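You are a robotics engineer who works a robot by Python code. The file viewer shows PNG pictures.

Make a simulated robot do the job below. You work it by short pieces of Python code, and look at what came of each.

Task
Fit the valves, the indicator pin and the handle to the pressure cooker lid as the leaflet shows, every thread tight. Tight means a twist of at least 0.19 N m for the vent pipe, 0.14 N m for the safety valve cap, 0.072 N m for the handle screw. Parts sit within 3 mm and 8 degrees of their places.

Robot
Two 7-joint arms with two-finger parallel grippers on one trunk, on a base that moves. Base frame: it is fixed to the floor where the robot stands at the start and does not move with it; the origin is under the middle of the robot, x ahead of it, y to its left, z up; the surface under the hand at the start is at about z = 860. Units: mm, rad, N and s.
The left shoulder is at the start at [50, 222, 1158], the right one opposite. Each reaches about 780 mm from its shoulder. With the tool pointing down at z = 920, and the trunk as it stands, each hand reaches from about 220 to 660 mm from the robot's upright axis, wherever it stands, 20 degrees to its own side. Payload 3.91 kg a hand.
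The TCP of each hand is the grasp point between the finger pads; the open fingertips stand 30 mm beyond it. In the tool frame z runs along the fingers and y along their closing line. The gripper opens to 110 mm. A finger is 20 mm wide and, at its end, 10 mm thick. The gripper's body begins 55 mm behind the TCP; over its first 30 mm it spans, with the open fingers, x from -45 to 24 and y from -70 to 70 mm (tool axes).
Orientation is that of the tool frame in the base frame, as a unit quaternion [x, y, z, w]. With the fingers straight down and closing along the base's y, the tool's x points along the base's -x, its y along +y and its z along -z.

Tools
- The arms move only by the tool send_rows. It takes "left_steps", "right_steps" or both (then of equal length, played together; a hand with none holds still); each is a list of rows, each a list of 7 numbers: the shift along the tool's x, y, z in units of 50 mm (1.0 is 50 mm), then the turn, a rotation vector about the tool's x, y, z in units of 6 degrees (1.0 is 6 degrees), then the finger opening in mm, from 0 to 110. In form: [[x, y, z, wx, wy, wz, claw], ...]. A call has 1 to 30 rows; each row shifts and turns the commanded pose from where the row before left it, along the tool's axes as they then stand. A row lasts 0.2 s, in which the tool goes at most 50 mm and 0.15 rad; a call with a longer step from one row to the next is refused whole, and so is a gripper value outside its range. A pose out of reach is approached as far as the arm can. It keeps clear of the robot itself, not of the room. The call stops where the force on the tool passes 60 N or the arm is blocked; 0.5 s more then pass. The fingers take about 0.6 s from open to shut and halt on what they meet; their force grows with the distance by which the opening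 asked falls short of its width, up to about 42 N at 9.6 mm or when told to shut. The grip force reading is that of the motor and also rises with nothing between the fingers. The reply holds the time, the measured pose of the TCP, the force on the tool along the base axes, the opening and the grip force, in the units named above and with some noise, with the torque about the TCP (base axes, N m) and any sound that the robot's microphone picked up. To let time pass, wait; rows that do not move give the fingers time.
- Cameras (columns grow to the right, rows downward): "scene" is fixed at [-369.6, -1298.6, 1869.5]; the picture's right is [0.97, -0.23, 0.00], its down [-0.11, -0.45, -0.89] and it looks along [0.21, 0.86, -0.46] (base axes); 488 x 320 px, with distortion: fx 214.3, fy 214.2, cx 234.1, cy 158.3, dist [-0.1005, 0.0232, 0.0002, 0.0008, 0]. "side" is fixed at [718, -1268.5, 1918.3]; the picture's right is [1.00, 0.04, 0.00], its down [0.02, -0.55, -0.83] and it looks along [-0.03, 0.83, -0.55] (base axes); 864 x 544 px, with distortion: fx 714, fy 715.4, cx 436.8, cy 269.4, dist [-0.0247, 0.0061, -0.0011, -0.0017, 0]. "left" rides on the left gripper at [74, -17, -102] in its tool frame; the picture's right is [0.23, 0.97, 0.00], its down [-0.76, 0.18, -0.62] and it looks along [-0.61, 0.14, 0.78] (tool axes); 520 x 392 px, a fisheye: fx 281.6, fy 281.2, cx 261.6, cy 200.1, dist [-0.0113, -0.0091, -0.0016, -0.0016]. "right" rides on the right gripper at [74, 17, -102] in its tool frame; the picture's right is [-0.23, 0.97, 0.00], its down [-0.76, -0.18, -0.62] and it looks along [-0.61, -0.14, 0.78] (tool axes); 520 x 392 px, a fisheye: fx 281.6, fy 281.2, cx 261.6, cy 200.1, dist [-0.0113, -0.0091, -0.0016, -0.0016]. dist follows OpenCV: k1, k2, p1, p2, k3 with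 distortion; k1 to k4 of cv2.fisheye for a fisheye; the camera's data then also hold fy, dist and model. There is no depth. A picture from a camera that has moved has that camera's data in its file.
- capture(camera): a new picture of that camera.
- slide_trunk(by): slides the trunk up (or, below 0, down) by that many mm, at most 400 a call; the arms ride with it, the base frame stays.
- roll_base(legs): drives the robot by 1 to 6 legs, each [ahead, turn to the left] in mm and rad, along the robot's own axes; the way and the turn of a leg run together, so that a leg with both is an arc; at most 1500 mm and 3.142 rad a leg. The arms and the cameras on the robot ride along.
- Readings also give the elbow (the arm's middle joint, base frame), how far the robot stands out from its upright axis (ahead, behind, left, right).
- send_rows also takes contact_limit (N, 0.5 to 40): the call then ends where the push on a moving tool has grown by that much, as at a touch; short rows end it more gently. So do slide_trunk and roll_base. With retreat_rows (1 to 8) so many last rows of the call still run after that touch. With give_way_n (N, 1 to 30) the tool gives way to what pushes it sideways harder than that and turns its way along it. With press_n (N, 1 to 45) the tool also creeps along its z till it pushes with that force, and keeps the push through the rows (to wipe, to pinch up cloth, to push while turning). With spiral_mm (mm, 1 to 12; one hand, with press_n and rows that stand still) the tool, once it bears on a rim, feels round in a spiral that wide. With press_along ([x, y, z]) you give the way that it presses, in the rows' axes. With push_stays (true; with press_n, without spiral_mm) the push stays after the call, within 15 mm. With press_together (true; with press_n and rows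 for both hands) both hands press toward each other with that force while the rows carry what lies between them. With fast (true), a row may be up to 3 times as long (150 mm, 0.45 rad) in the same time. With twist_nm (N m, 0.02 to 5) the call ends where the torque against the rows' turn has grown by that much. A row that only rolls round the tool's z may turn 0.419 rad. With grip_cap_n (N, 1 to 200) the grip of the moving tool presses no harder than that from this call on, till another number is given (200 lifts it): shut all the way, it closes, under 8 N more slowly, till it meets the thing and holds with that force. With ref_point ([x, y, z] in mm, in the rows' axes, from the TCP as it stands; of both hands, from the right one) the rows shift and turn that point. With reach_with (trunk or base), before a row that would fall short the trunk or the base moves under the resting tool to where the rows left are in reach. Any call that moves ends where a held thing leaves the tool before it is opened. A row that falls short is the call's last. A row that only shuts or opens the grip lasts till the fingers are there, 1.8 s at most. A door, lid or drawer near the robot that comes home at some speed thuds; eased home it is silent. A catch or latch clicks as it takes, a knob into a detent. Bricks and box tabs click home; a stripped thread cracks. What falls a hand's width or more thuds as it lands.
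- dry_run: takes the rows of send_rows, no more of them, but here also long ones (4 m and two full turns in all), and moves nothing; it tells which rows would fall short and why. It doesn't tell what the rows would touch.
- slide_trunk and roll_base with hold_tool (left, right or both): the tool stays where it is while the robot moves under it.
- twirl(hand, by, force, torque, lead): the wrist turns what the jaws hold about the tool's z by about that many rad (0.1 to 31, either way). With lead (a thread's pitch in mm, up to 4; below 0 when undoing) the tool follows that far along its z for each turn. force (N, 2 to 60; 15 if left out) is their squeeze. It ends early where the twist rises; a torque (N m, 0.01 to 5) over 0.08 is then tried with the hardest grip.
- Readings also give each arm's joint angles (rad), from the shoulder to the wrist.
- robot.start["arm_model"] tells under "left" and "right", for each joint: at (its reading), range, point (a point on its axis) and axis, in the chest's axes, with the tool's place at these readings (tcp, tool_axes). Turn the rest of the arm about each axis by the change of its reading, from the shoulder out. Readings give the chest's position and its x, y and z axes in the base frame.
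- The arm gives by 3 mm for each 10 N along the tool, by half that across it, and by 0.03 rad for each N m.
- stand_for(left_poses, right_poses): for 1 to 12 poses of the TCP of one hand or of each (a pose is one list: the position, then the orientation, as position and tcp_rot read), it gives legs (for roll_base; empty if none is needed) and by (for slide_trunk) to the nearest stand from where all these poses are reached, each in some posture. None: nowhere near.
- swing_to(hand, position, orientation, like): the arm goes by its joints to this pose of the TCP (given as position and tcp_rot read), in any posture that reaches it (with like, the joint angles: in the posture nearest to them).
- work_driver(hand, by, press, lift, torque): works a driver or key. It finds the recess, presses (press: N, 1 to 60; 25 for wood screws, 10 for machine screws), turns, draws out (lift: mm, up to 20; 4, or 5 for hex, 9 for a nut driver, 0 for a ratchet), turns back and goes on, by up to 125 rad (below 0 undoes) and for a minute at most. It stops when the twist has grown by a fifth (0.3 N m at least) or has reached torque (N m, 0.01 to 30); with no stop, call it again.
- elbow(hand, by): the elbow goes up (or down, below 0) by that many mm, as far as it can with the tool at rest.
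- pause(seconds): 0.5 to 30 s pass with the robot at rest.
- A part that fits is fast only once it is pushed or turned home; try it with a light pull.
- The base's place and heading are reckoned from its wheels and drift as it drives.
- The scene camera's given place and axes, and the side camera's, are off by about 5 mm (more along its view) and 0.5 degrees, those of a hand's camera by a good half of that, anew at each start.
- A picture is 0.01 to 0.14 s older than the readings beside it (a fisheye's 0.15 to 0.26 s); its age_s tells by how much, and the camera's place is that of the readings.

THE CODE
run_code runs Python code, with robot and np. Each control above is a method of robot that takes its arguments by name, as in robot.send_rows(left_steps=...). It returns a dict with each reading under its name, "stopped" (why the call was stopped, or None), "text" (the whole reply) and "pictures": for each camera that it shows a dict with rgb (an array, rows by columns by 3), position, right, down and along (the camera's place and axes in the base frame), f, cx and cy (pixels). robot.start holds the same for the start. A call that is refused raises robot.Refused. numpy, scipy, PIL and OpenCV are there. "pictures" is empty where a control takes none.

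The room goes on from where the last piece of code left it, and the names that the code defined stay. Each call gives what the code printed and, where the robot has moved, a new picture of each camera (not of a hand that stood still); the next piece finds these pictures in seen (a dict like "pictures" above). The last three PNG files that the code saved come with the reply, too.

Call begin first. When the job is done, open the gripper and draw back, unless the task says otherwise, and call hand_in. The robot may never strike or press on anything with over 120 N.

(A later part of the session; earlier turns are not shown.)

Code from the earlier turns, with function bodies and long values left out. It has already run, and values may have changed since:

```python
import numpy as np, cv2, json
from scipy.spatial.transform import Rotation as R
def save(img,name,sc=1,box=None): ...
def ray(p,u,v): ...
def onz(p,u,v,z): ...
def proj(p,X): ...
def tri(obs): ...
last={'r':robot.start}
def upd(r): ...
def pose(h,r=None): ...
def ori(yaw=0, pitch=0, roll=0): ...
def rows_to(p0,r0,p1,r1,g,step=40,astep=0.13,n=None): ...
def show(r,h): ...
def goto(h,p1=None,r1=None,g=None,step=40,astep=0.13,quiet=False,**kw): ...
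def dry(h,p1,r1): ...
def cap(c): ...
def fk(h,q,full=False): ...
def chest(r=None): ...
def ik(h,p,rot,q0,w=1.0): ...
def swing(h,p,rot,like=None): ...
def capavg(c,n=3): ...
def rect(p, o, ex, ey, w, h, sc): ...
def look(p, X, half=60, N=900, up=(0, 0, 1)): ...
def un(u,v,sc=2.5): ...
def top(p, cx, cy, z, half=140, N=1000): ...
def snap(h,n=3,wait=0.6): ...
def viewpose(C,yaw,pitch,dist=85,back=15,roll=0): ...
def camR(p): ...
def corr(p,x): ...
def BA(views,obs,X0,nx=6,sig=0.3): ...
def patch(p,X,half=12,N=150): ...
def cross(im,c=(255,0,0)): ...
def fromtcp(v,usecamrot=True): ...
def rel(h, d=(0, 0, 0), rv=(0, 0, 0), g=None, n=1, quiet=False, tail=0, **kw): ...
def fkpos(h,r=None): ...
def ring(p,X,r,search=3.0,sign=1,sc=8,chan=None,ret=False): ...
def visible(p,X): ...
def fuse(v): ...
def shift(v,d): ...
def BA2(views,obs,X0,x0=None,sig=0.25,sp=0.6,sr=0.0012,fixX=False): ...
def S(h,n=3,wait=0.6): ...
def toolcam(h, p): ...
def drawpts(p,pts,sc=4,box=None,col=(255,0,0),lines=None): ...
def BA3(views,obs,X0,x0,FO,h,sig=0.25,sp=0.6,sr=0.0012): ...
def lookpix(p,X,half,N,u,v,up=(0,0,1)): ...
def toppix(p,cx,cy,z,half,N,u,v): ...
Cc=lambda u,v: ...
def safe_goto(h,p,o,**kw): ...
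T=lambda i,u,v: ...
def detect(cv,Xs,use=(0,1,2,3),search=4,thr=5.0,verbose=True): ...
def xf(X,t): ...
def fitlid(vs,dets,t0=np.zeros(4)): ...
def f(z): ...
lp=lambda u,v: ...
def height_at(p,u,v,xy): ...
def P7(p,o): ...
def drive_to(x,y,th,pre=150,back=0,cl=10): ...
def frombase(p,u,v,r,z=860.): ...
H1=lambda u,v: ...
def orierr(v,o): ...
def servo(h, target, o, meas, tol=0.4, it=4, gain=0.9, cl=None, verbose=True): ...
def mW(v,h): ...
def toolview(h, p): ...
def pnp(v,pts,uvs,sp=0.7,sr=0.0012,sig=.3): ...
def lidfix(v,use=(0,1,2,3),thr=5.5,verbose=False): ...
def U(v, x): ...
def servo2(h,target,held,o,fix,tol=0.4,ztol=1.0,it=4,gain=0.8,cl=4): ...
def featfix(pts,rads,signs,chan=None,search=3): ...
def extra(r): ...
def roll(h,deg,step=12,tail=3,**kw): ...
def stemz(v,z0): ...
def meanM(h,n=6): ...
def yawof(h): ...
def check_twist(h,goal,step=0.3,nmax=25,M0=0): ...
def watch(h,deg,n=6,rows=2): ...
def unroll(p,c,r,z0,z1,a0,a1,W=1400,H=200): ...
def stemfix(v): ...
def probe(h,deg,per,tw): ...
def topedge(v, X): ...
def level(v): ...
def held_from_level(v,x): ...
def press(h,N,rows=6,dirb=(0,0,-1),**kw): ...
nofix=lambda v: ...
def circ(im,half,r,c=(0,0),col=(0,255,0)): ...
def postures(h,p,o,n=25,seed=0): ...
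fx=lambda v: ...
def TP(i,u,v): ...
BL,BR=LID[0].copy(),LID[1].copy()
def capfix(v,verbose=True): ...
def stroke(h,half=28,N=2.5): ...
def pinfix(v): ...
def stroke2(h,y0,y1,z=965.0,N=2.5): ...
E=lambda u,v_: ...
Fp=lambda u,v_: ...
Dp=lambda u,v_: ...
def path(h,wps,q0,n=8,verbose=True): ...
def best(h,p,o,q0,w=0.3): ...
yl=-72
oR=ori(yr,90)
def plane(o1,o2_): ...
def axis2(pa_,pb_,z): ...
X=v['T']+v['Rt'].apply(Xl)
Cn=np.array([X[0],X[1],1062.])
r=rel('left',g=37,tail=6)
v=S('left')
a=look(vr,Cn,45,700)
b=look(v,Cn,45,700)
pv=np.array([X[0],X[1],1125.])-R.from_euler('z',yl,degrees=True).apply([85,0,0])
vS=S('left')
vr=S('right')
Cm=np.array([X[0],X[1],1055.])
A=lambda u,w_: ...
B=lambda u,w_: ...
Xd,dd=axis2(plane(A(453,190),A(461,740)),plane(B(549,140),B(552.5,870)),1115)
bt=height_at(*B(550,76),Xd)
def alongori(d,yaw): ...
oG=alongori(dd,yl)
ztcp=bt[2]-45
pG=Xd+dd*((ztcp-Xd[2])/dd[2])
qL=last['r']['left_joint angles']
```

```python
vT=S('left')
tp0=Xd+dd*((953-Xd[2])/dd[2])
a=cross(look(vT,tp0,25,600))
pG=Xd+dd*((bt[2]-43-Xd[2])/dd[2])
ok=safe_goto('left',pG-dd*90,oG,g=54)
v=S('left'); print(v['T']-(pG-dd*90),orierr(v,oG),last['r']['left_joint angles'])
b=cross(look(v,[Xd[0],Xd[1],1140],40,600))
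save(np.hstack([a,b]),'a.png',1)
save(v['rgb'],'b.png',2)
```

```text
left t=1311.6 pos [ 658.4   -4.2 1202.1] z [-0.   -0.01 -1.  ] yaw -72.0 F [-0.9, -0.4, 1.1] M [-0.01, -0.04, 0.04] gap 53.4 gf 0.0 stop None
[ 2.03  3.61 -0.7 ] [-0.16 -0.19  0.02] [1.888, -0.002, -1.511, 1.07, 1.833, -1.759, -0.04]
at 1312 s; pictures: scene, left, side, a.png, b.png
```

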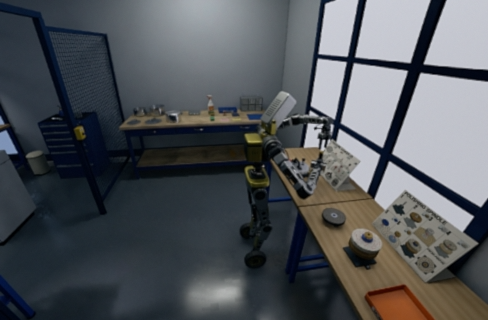

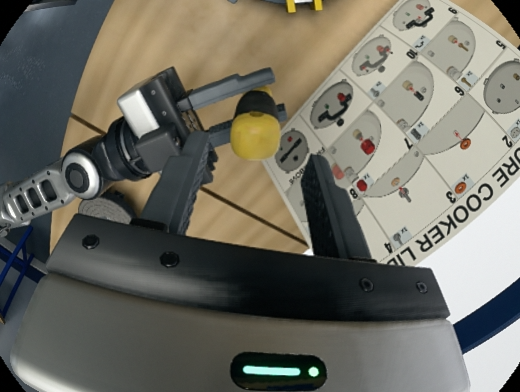

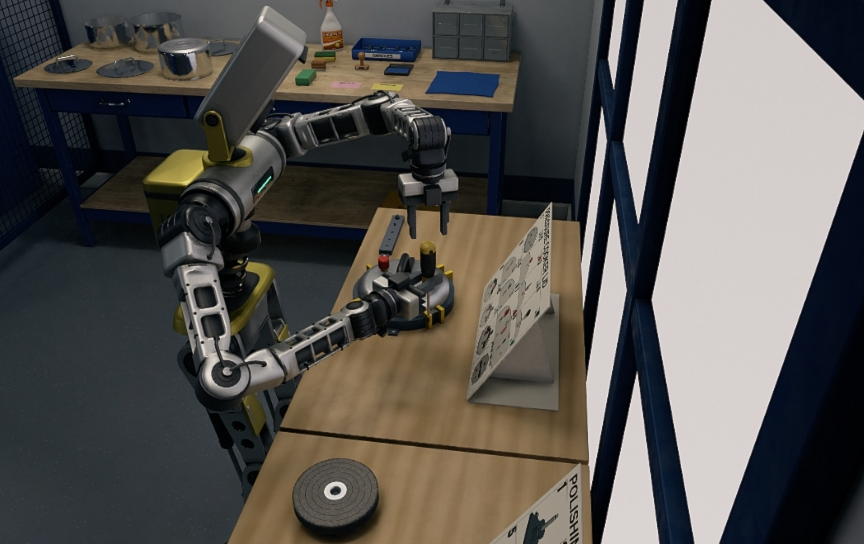

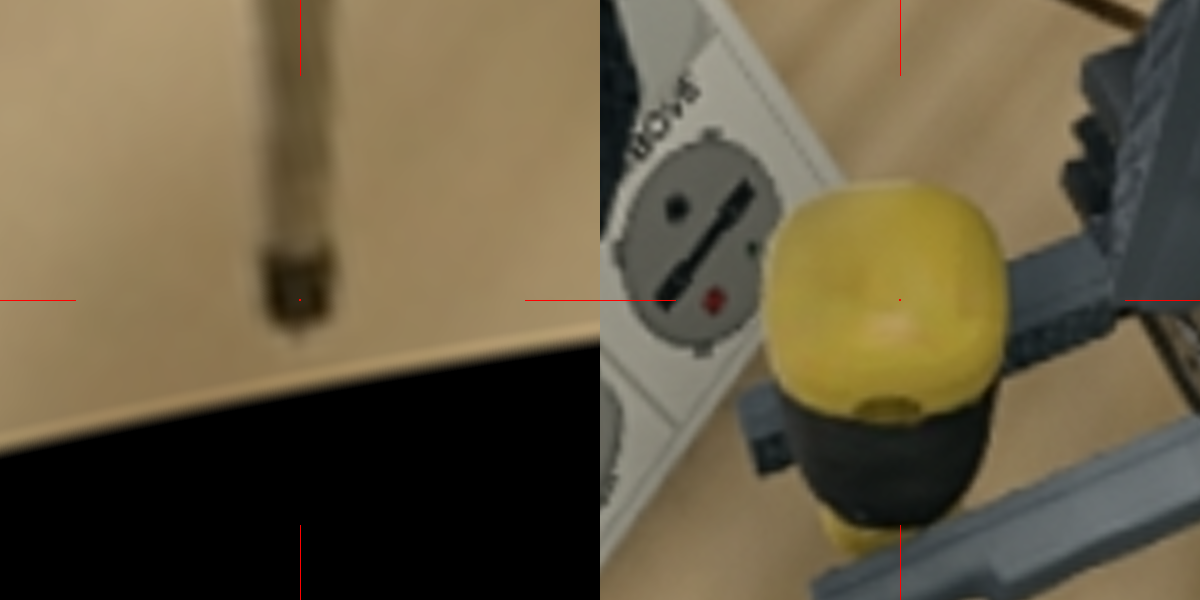

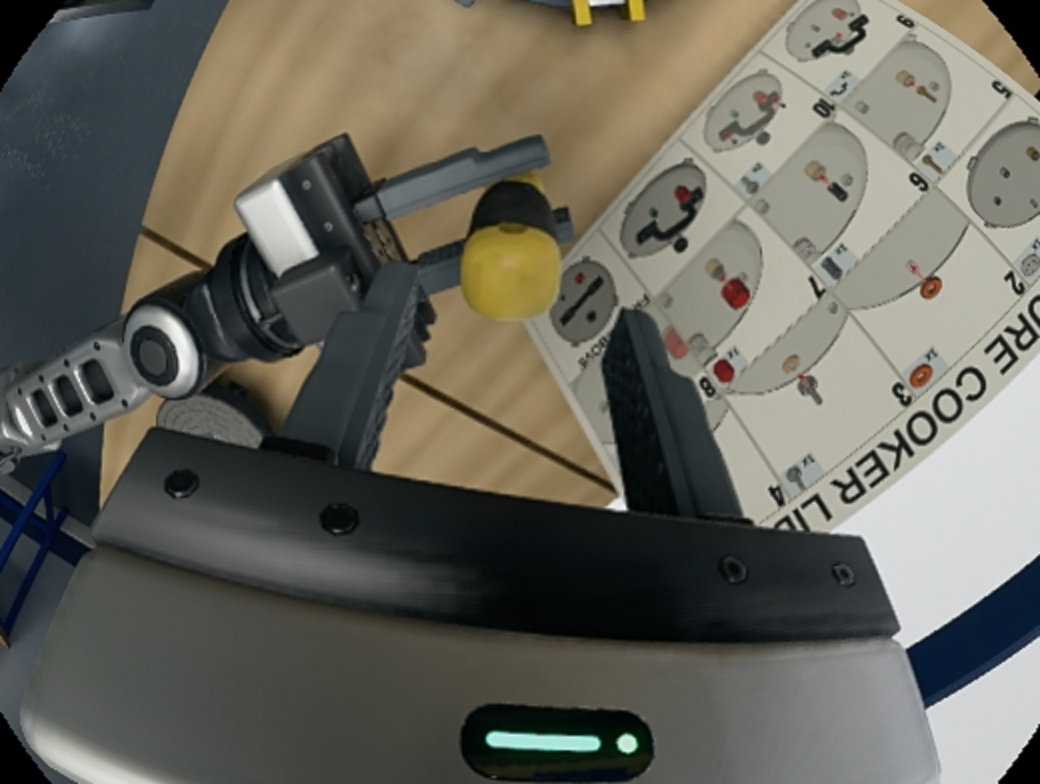

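```python
def sq(im,half,w,c=(0,0),n=3.0,col=(0,255,0)):
    im=im.copy(); N=im.shape[0]; s=N/(2*half)
    for t in np.linspace(0,2*np.pi,60,endpoint=False):
        x_=w*np.sign(np.cos(t))*abs(np.cos(t))**(2/n); y_=w*np.sign(np.sin(t))*abs(np.sin(t))**(2/n)
        cv2.circle(im,(int(round(N/2-.5+(-c[1]+x_)*s)),int(round(N/2-.5+(-c[0]+y_)*s))),1,col,-1)
    return im
rel('left',pG-dd*72-v['T']+[1.2,0.4,0],n=4,contact_limit=3)
v=S('left'); t=toolview('left',v); zt=v['T'][2]
print(v['T']-(pG-dd*72),zt)
ims=[sq(cross(top(t,0,0,z_-zt,25,600)),25,16.3) for z_ in (1145,1147)]
save(np.hstack(ims),'a.png',1)
```

```text
left t=1313.5 pos [ 658.1   -7.6 1185.2] z [-0.   -0.01 -1.  ] yaw -72.0 F [0.8, -0.2, -0.5] M [-0.02, -0.01, 0.02] gap 53.4 gf 0.0 stop None
[1.65 0.01 0.18] 1185.8849953823565
at 1314 s; pictures: scene, left, side, a.png
```

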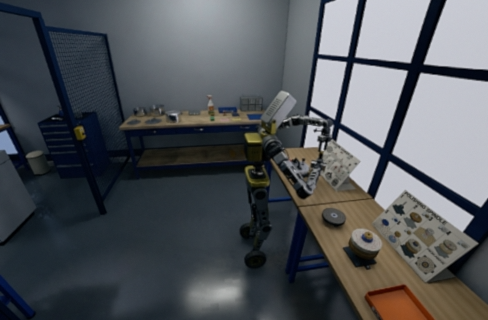

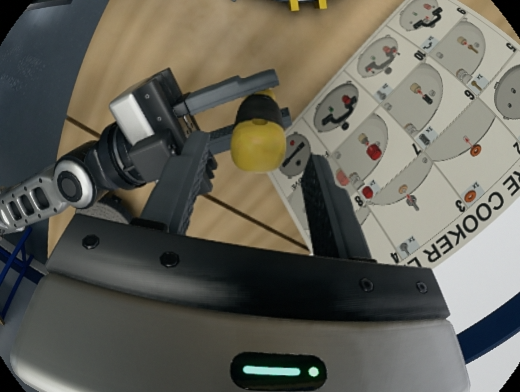

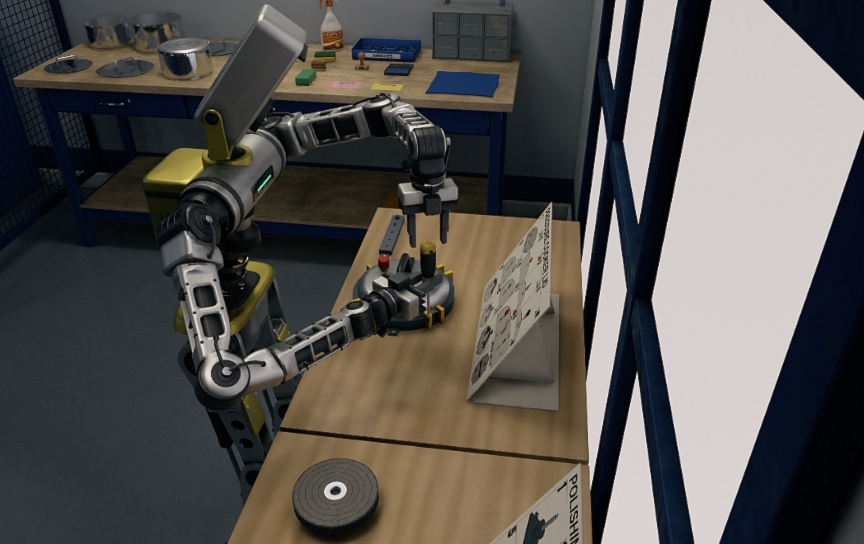

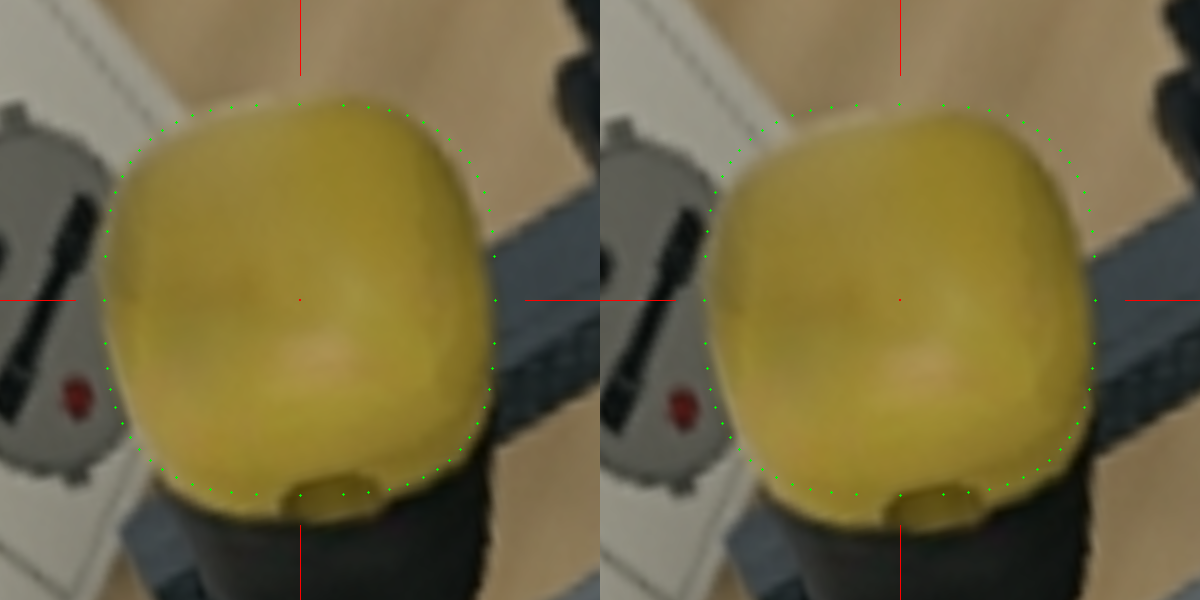

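```python
offL=v['T']-(pG-dd*72); offL[2]=0
rel('left',dd*71.5,n=10,contact_limit=3)
v=S('left'); e_=pG+offL-v['T']; print(e_,orierr(v,oG))
if np.linalg.norm(e_[:2])>0.7:
    rel('left',e_*[1,1,0],n=2,contact_limit=3); v=S('left'); print(pG+offL-v['T'],orierr(v,oG))
t=toolview('left',v); vr=S('right')
a=cross(look(t,[0,0,0],45,700)); b=cross(look(vr,[Xd[0],Xd[1],1085],45,700))
save(np.hstack([a,b]),'a.png',1)
save(v['rgb'],'b.png',2)
```

```text
left t=1317.3 pos [ 657.7   -9.9 1113.3] z [-0.   -0.01 -1.  ] yaw -72.0 F [-0.7, -0.2, 0.4] M [-0.04, -0.01, 0.01] gap 53.4 gf 0.0 stop None
[ 0.76  1.48 -0.38] [-0.06 -0.25  0.08]
left t=1318.6 pos [ 658.3   -7.5 1112.8] z [-0.   -0.02 -1.  ] yaw -72.0 F [0.0, -0.3, 0.8] M [-0.01, -0.02, 0.01] gap 53.4 gf 0.1 stop None
[-0.28 -1.33 -0.29] [-0.04 -0.17  0.02]
at 1320 s; pictures: scene, left, side, a.png, b.png
```

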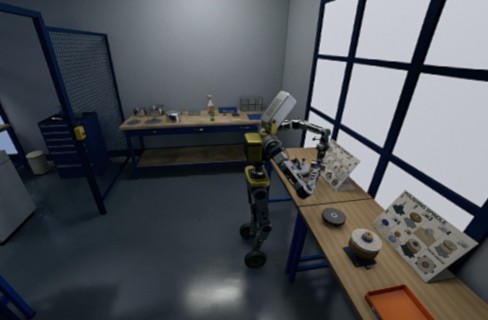

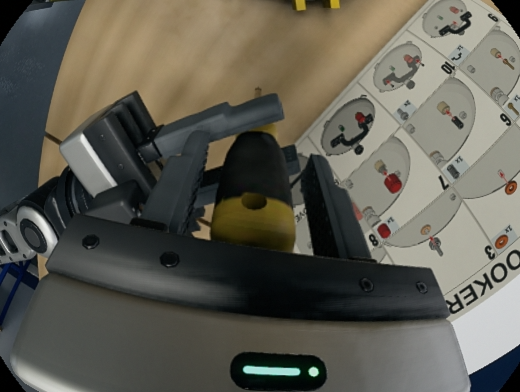

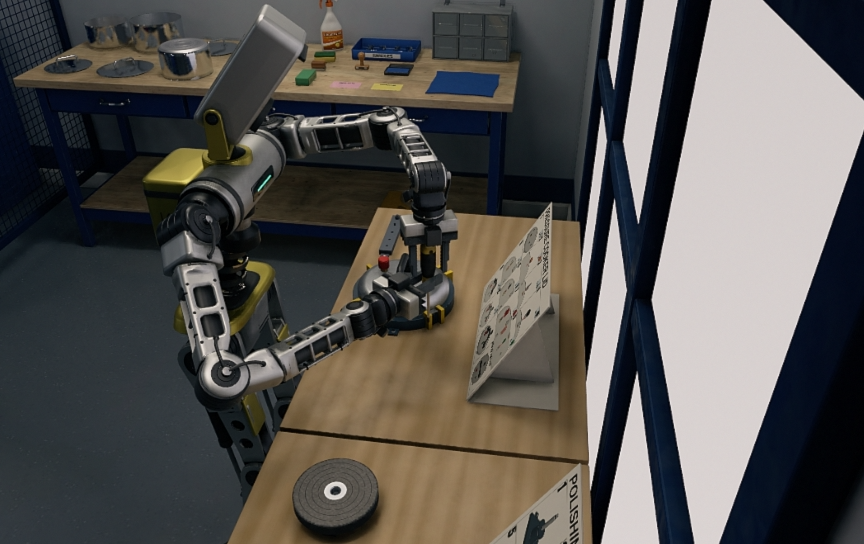

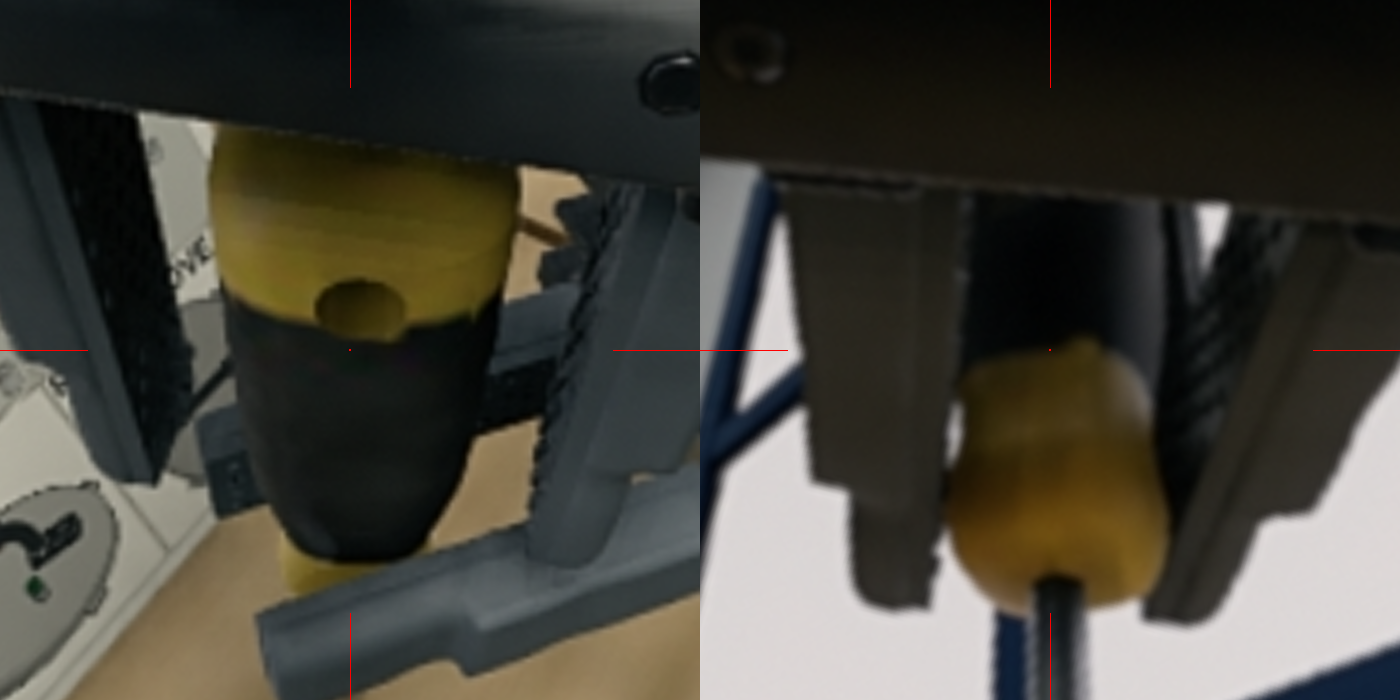

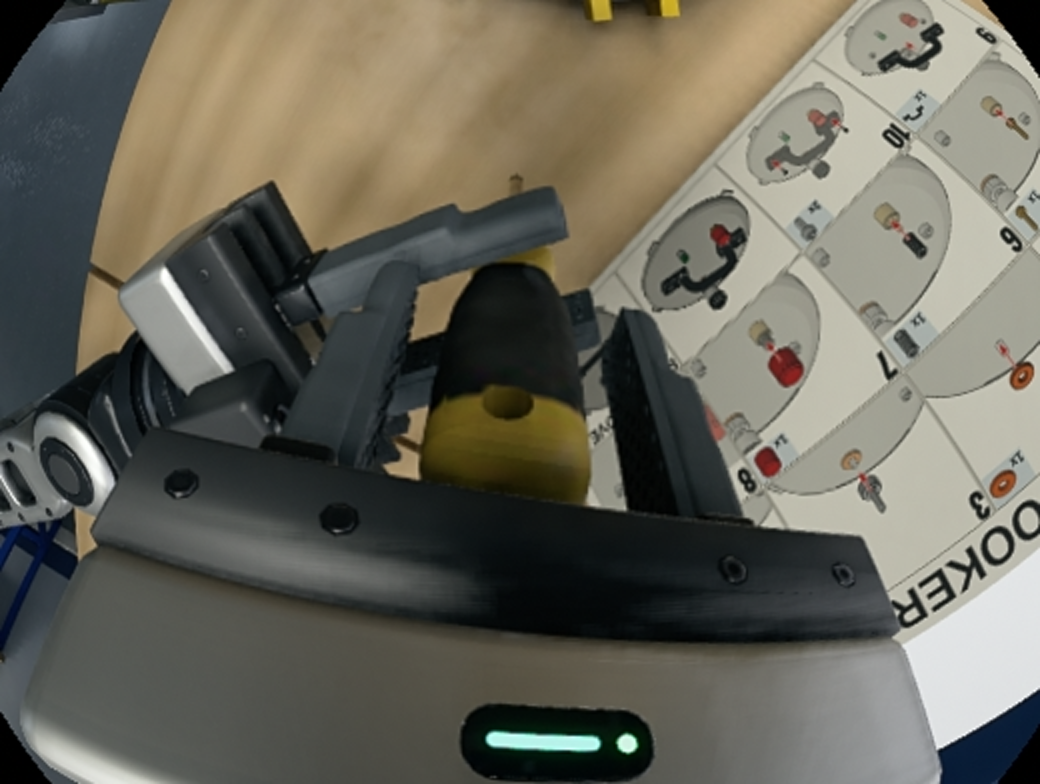

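```python
hf=R.from_euler('z',yl+10,degrees=True).apply([-15,0,0])
hz=height_at(*lookpix(vS,Cm,130,1100,552,146),Xd+hf); print('hole',hz)
tipz=height_at(*lookpix(vT,tp0,25,600,298,337),tp0); print('tip',tipz,'len',bt[2]-tipz[2])
def inhand(v,uh,vh):
    t=toolview('left',v)
    return onz(*lookpix(t,[0,0,0],45,700,uh,vh),hz[2]-v['T'][2])
print('hole in hand',inhand(v,360,311),'expected',R.from_euler('z',10,degrees=True).apply([-15,0,0]))
Ltip=v['T'][2]-tipz[2]; print(Ltip)
save(cross(look(t,[0,0,-Ltip],15,700)),'a.png',1)
```

```text
hole [ 650.17    4.92 1141.49]
tip [656.6  -11.26 947.16] len 209.55396442641654
hole in hand [-15.1   -4.24  27.48] expected [-14.77  -2.6    0.  ]
166.84200981808362
at 1320 s; pictures: a.png
```

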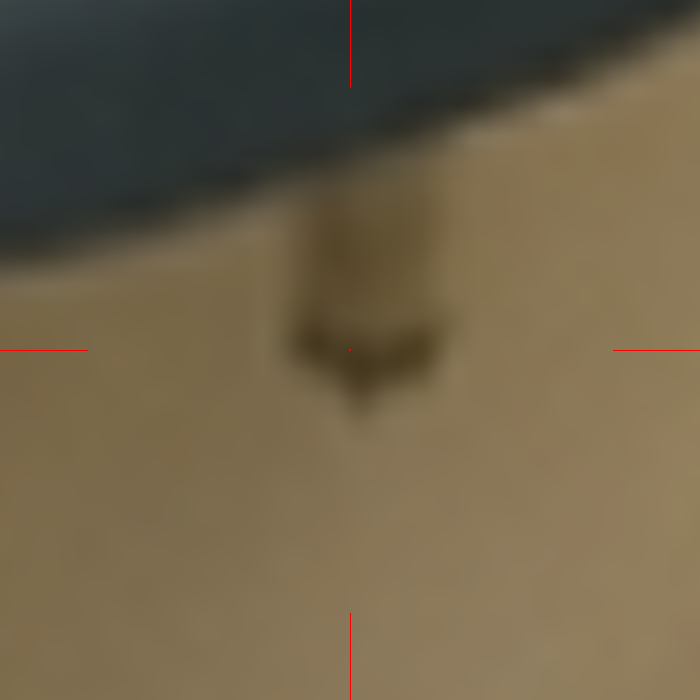

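```python
rel('left',U(v,[-0.2,-1.4,0]),g=42,n=2,tail=2)
v=S('left'); print('hole?',v['T'],pG+offL-v['T'])
t=toolview('left',v); a=cross(look(t,[0,0,0],45,700))
r=rel('left',g=0,tail=7,grip_cap_n=10); show(r,'right'); print(r['left_mean force'],r['right_mean force'])
v=S('left'); t=toolview('left',v); b=cross(look(t,[0,0,0],45,700))
save(np.hstack([a,b]),'a.png',1)
save(cross(look(t,[0,0,-Ltip],15,700)),'b.png',1)
```

```text
left t=1321.0 pos [ 656.4   -9.2 1112.8] z [-0.   -0.02 -1.  ] yaw -72.0 F [0.7, -0.1, 0.1] M [-0.01, -0.02, -0.01] gap 41.4 gf 0.1 stop None
hole? [ 656.45   -9.25 1112.87] [1.48 0.54 0.85]
left t=1324.0 pos [ 657.2   -8.9 1111.6] z [-0.   -0.01 -1.  ] yaw -72.0 F [0.9, 0.4, -0.2] M [0.0, -0.01, 0.02] gap 33.1 gf 11.9 stop None
right t=1324.0 pos [ 651.9  -16.3 1067.6] z [ 0.64  0.77 -0.  ] yaw -26.2 F [-0.5, 0.9, 1.1] M [-0.02, 0.02, -0.02] gap 25.2 gf 39.7 stop None
[0.41, -0.04, -0.03] [-0.23, 0.1, -0.04]
at 1325 s; pictures: scene, left, side, a.png, b.png
```

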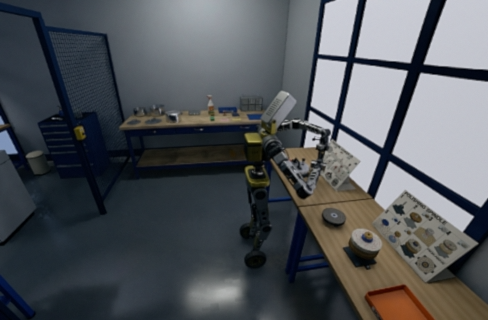

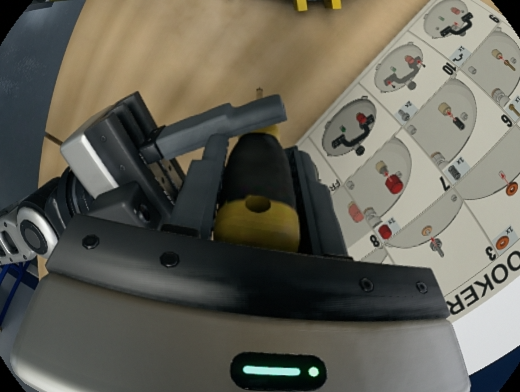

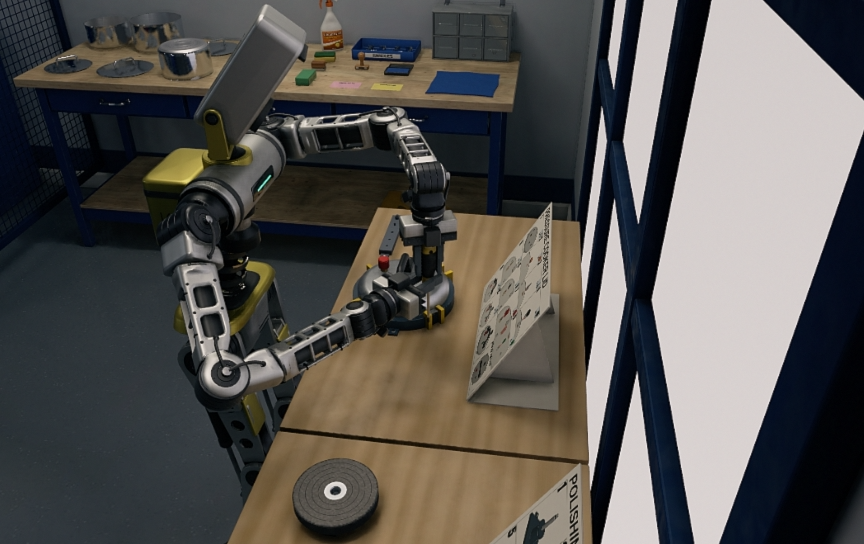

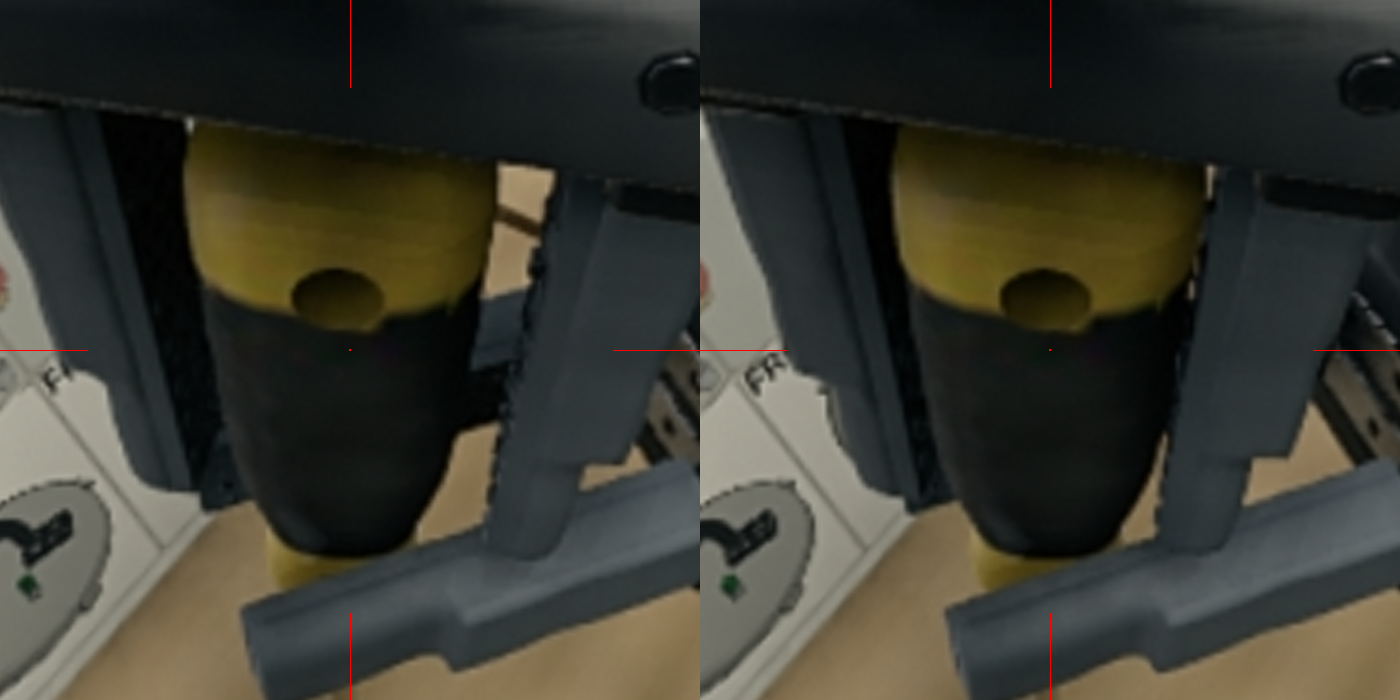

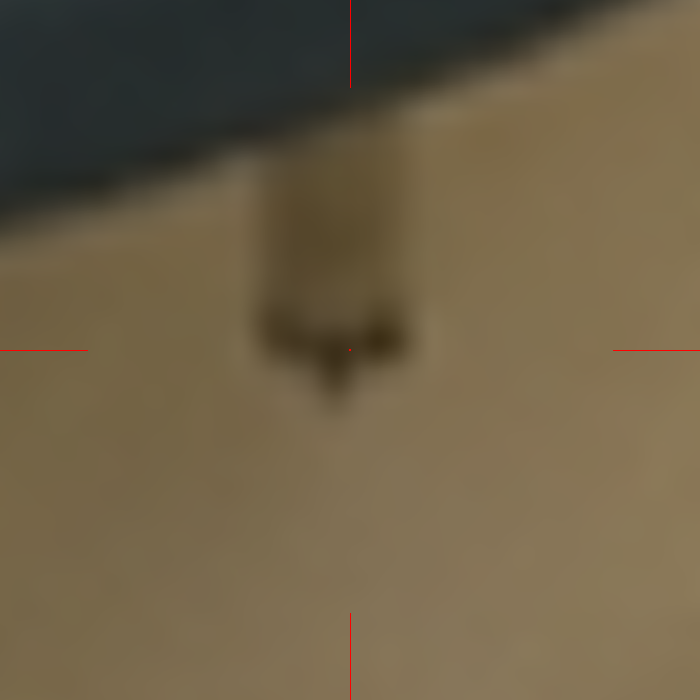

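```python
r=rel('left',g=0,tail=4,grip_cap_n=200); show(r,'right')
HAND2=(pose('left'),pose('right'))
if r['left_gripper_force']>35 and 30<r['left_finger_gap']<35:
    r=rel('right',g=30,tail=5); show(r,'left')
    r=rel('right',g=60,tail=3)
    r=rel('right',-oR.apply([0,0,70]),n=6,contact_limit=3); show(r,'left')
v=S('left'); t=toolview('left',v); vr=S('right')
a=cross(look(t,[0,0,0],45,700)); b=cross(look(t,[0,0,-Ltip],15,700))
save(np.hstack([a,b]),'a.png',1)
save(vr['rgb'],'b.png',2)
```

```text
left t=1325.7 pos [ 657.2   -9.  1111.6] z [-0.   -0.01 -1.  ] yaw -71.9 F [-0.3, 0.5, 0.8] M [0.01, 0.02, 0.0] gap 32.8 gf 40.5 stop None
right t=1325.7 pos [ 652.   -16.3 1067.7] z [ 0.64  0.77 -0.  ] yaw -26.2 F [-0.1, 0.1, 0.0] M [-0.01, -0.01, -0.02] gap 25.2 gf 39.9 stop None
right t=1327.3 pos [ 652.   -16.3 1067.6] z [ 0.64  0.77 -0.  ] yaw -38.3 F [1.1, 0.2, 0.5] M [0.02, -0.01, 0.01] gap 30.4 gf 0.1 stop None
left t=1327.3 pos [ 657.3   -8.9 1111.3] z [-0.   -0.01 -1.  ] yaw -72.0 F [-0.4, 0.5, 0.2] M [0.01, -0.01, 0.0] gap 32.8 gf 41.0 stop None
right t=1328.5 pos [ 652.1  -16.3 1067.6] z [ 0.64  0.77 -0.  ] yaw -28.0 F [0.8, -0.2, -0.1] M [-0.02, 0.02, 0.03] gap 60.3 gf 0.0 stop None
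right t=1331.8 pos [ 606.3  -68.  1068. ] z [ 0.64  0.77 -0.  ] yaw -34.0 F [0.1, 0.4, -0.1] M [-0.02, 0.01, -0.01] gap 60.3 gf 0.1 stop None
left t=1331.8 pos [ 657.2   -8.9 1111.3] z [-0.   -0.01 -1.  ] yaw -72.0 F [0.3, 0.6, 0.5] M [0.0, -0.03, 0.01] gap 32.8 gf 40.9 stop None
at 1333 s; pictures: scene, right, side, a.png, b.png
```

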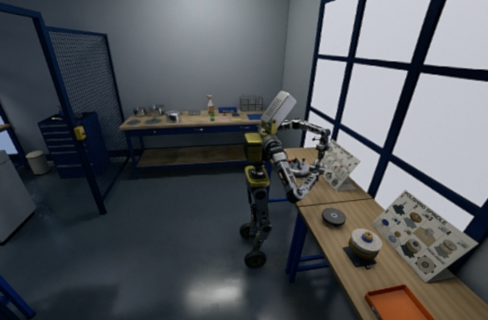

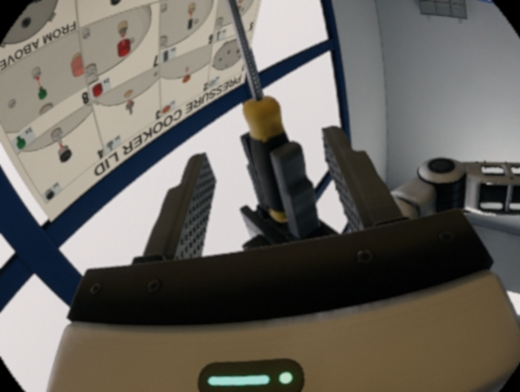

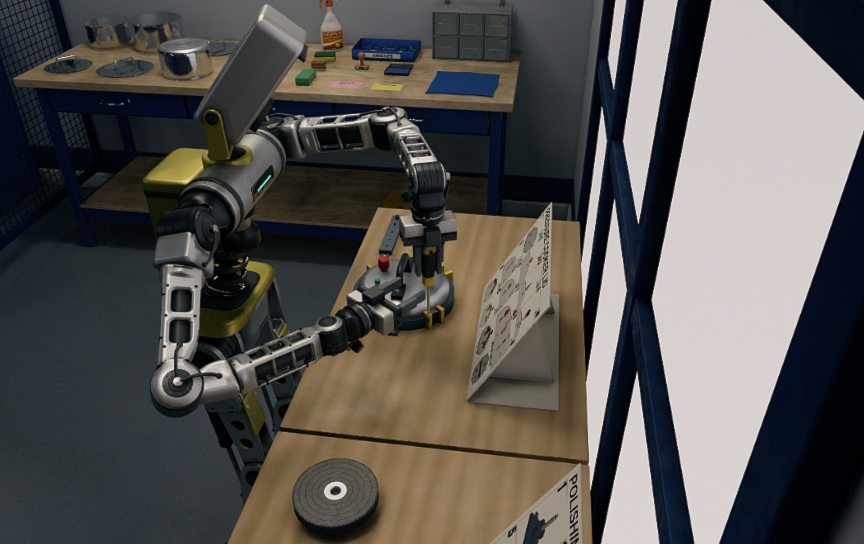

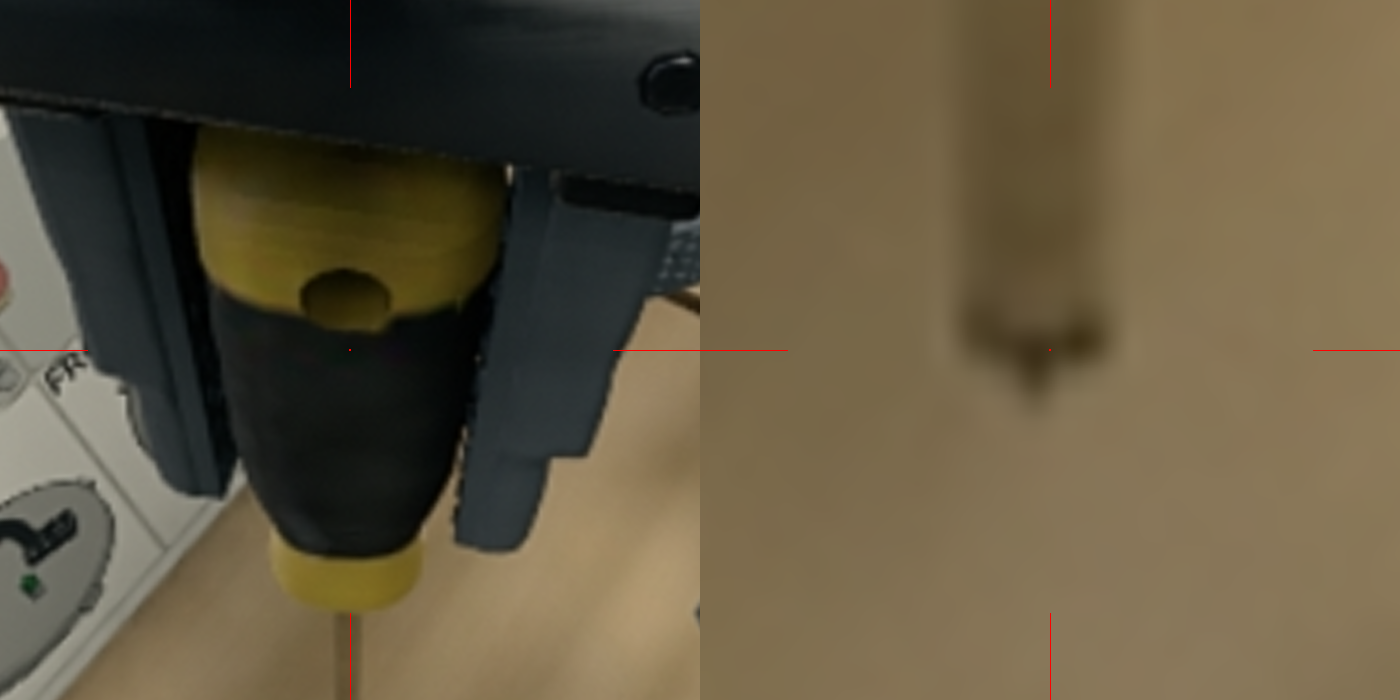

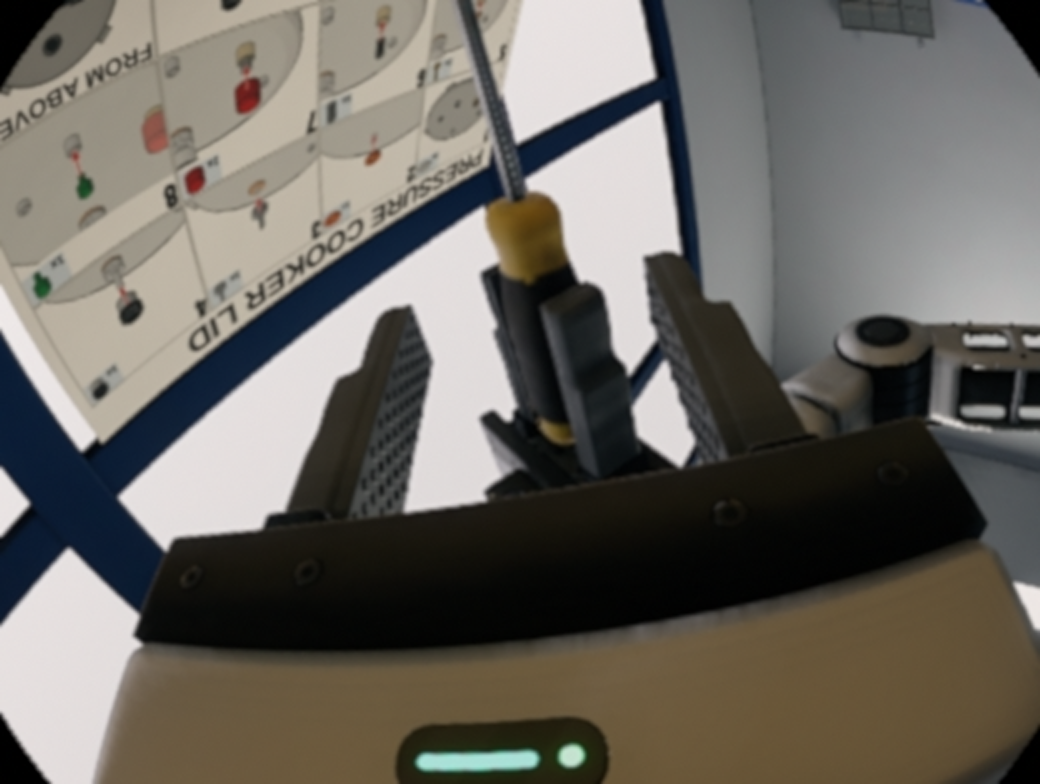

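```python
safe_goto('left',np.array([650,-15,1185.]),ori(-44,0))
views=[];ims=[]
for yw_ in (-44,-134,-224):
    if yw_!=-44: safe_goto('left',np.array([650,-15,1185.]),ori(yw_,0))
    v=S('left',1); vr=S('right',4); tp=v['T']+U(v,[0,0,-165]); views.append((v,vr,tp))
    ims.append(cross(look(vr,tp,15,480)))
safe_goto('left',np.array([650,-15,1185.]),ori(-120,0))
safe_goto('left',np.array([650,-15,1185.]),ori(-44,0))
v=S('left',1); vr=S('right',4); tp=v['T']+U(v,[0,0,-165]); views.append((v,vr,tp)); ims.append(cross(look(vr,tp,15,480)))
safe_goto('left',np.array([650,-15,1185.]),ori(46,0))
v=S('left',1); vr=S('right',4); tp=v['T']+U(v,[0,0,-165]); views.append((v,vr,tp)); ims.append(cross(look(vr,tp,15,480)))
save(np.vstack([np.hstack(ims[:3]),np.hstack(ims[3:]+[ims[0]*0])]),'a.png',1)
print([np.round(x[2],1) for x in views])
```

```text
left t=1334.3 pos [ 648.   -16.6 1187.7] z [-0.   -0.01 -1.  ] yaw -43.8 F [0.1, -1.0, -2.3] M [0.01, 0.0, -0.01] gap 32.8 gf 40.4 stop None
left t=1338.5 pos [ 650.9  -11.7 1183.7] z [-0.  0. -1.] yaw -134.4 F [-0.7, 0.3, -0.7] M [0.01, -0.03, 0.0] gap 32.8 gf 40.1 stop None
left t=1342.7 pos [ 650.5  -15.5 1184.6] z [ 0.  0. -1.] yaw 136.0 F [-0.4, -0.6, 1.0] M [0.01, 0.02, -0.01] gap 32.8 gf 40.6 stop None
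left t=1347.1 pos [ 648.6  -16.7 1185.7] z [ 0.  0. -1.] yaw -120.3 F [0.2, 0.0, -0.7] M [-0.04, -0.03, -0.03] gap 32.8 gf 41.0 stop None
left t=1349.7 pos [ 652.   -13.5 1184.8] z [ 0.  0. -1.] yaw -44.2 F [-1.0, 0.2, -1.6] M [-0.03, -0.01, -0.04] gap 32.8 gf 40.2 stop None
left t=1353.9 pos [ 648.9  -15.5 1184.6] z [ 0.  0. -1.] yaw 46.3 F [0.8, 0.4, -1.6] M [-0.05, 0.02, 0.01] gap 32.8 gf 40.6 stop None
[array([ 647.6,  -17.3, 1022.2]), array([ 649.7,  -11.1, 1019.1]), array([ 650.2,  -15.3, 1020.7]), array([ 652. ,  -12.8, 1020.2]), array([ 648.8,  -14.2, 1020.1])]
at 1355 s; pictures: scene, left, side, a.png
```

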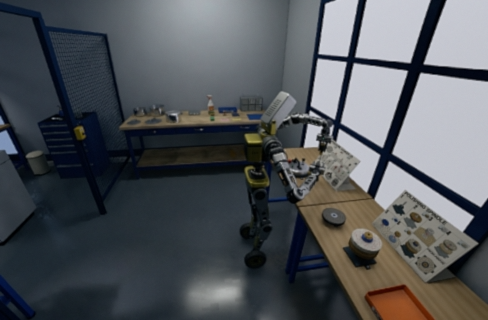

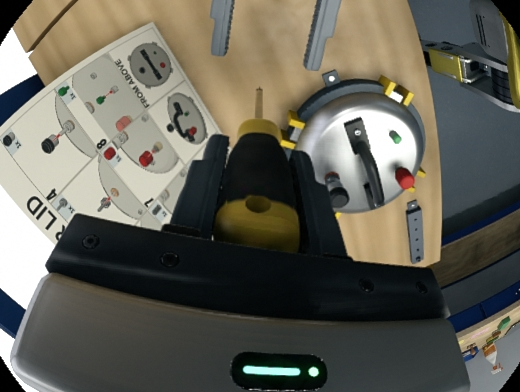

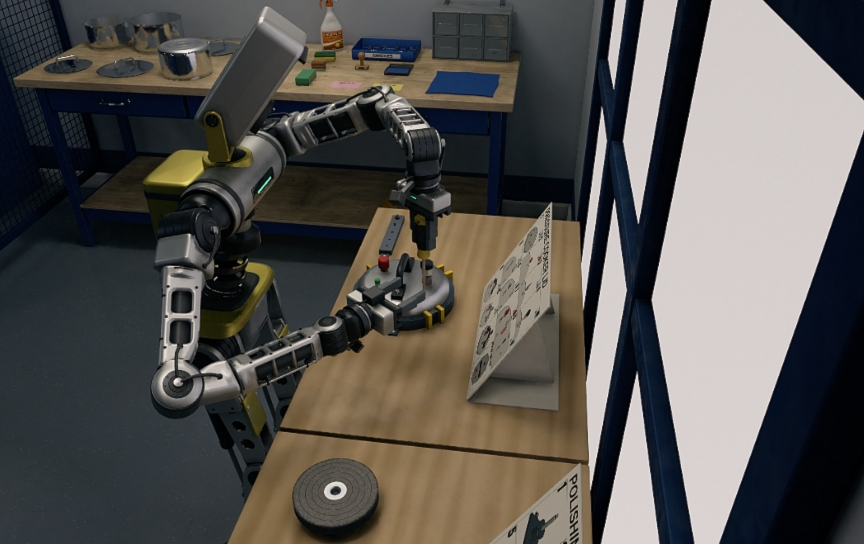

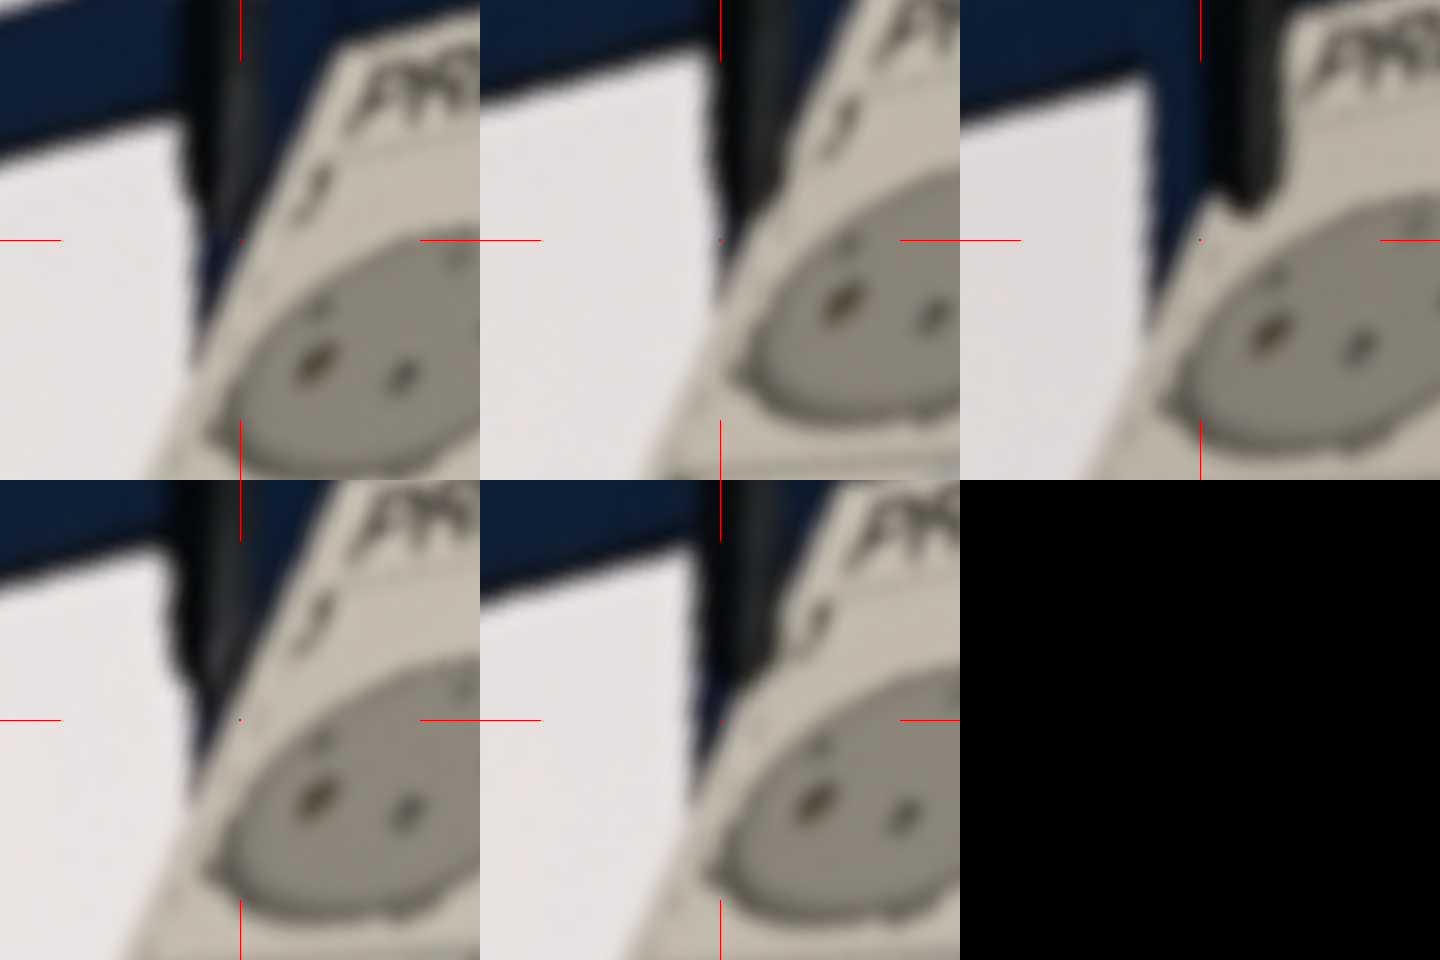

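```python
heldD=[-2.0,0.5,-164]
oD=ori(-5,0)
safe_goto('left',np.array([620,60,1190.]),ori(10,0))
safe_goto('left',np.array([BR[0]+2,BR[1]-3,1180.]),oD)
print(last['r']['left_joint angles'],extra(last['r']))
ok=safe_goto('right',np.array([575,-40,1040.]),ori(70,65),g=90)
if ok: ok=safe_goto('right',np.array([573,30,984.]),ori(80,50),contact_limit=4)
print(last['r']['right_joint angles'],last['r']['right_elbow'])
ok=safe_goto('left',np.array([BR[0]+2,BR[1]-1,1125.]),oD,contact_limit=3)
print(last['r']['left_joint angles'],extra(last['r']))
v=S('left'); vr=S('right')
print(v['T']+U(v,heldD))
Hd=np.array([BR[0],BR[1],940.])
a=cross(np.clip(look(v,Hd,25,700)*1.8,0,255).astype(np.uint8)); b=cross(np.clip(look(vr,Hd+[0,0,8],25,700)*1.8,0,255).astype(np.uint8))
save(np.hstack([a,b]),'a.png',1)
```

```text
left t=1356.5 pos [ 620.6   60.  1190.9] z [-0.   -0.01 -1.  ] yaw 10.0 F [-0.2, -0.7, -1.2] M [0.02, 0.01, -0.01] gap 32.4 gf 40.7 stop None
left t=1357.5 pos [ 576.1  122.1 1178.9] z [ 0.  0. -1.] yaw -5.0 F [0.8, -0.1, -0.6] M [0.04, -0.02, 0.03] gap 32.4 gf 40.0 stop None
[1.948, 0.504, -1.567, 1.848, 1.937, -1.662, 1.382] ["left joints allow a turn about the tool's z of: [4.363, -2.269]", 'stops so far: 1']
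right t=1358.9 pos [ 575.7  -41.9 1040.6] z [ 0.31  0.85 -0.42] yaw 70.3 F [-0.4, 0.3, -0.4] M [0.01, -0.02, 0.0] gap 90.4 gf 0.1 stop None
right t=1363.0 pos [574.1  31.4 983.1] z [ 0.14  0.76 -0.64] yaw 79.6 F [-0.2, -0.3, 0.0] M [0.01, 0.0, 0.0] gap 90.4 gf 0.1 stop None
[1.152, 0.792, -1.529, 1.962, 1.613, -0.635, -0.545] [393.9, -355.6, 1145.4]
left t=1365.5 pos [ 573.9  126.5 1125.9] z [-0. -0. -1.] yaw -4.9 F [0.0, 0.1, -0.7] M [-0.03, 0.02, 0.0] gap 32.4 gf 40.4 stop None
[1.866, 0.534, -1.637, 1.927, 1.838, -1.559, 1.407] ["left joints allow a turn about the tool's z of: [4.363, -2.094]", 'stops so far: 1']
[572.17 126.66 962.37]
at 1367 s; pictures: scene, right, left, side, a.png
```

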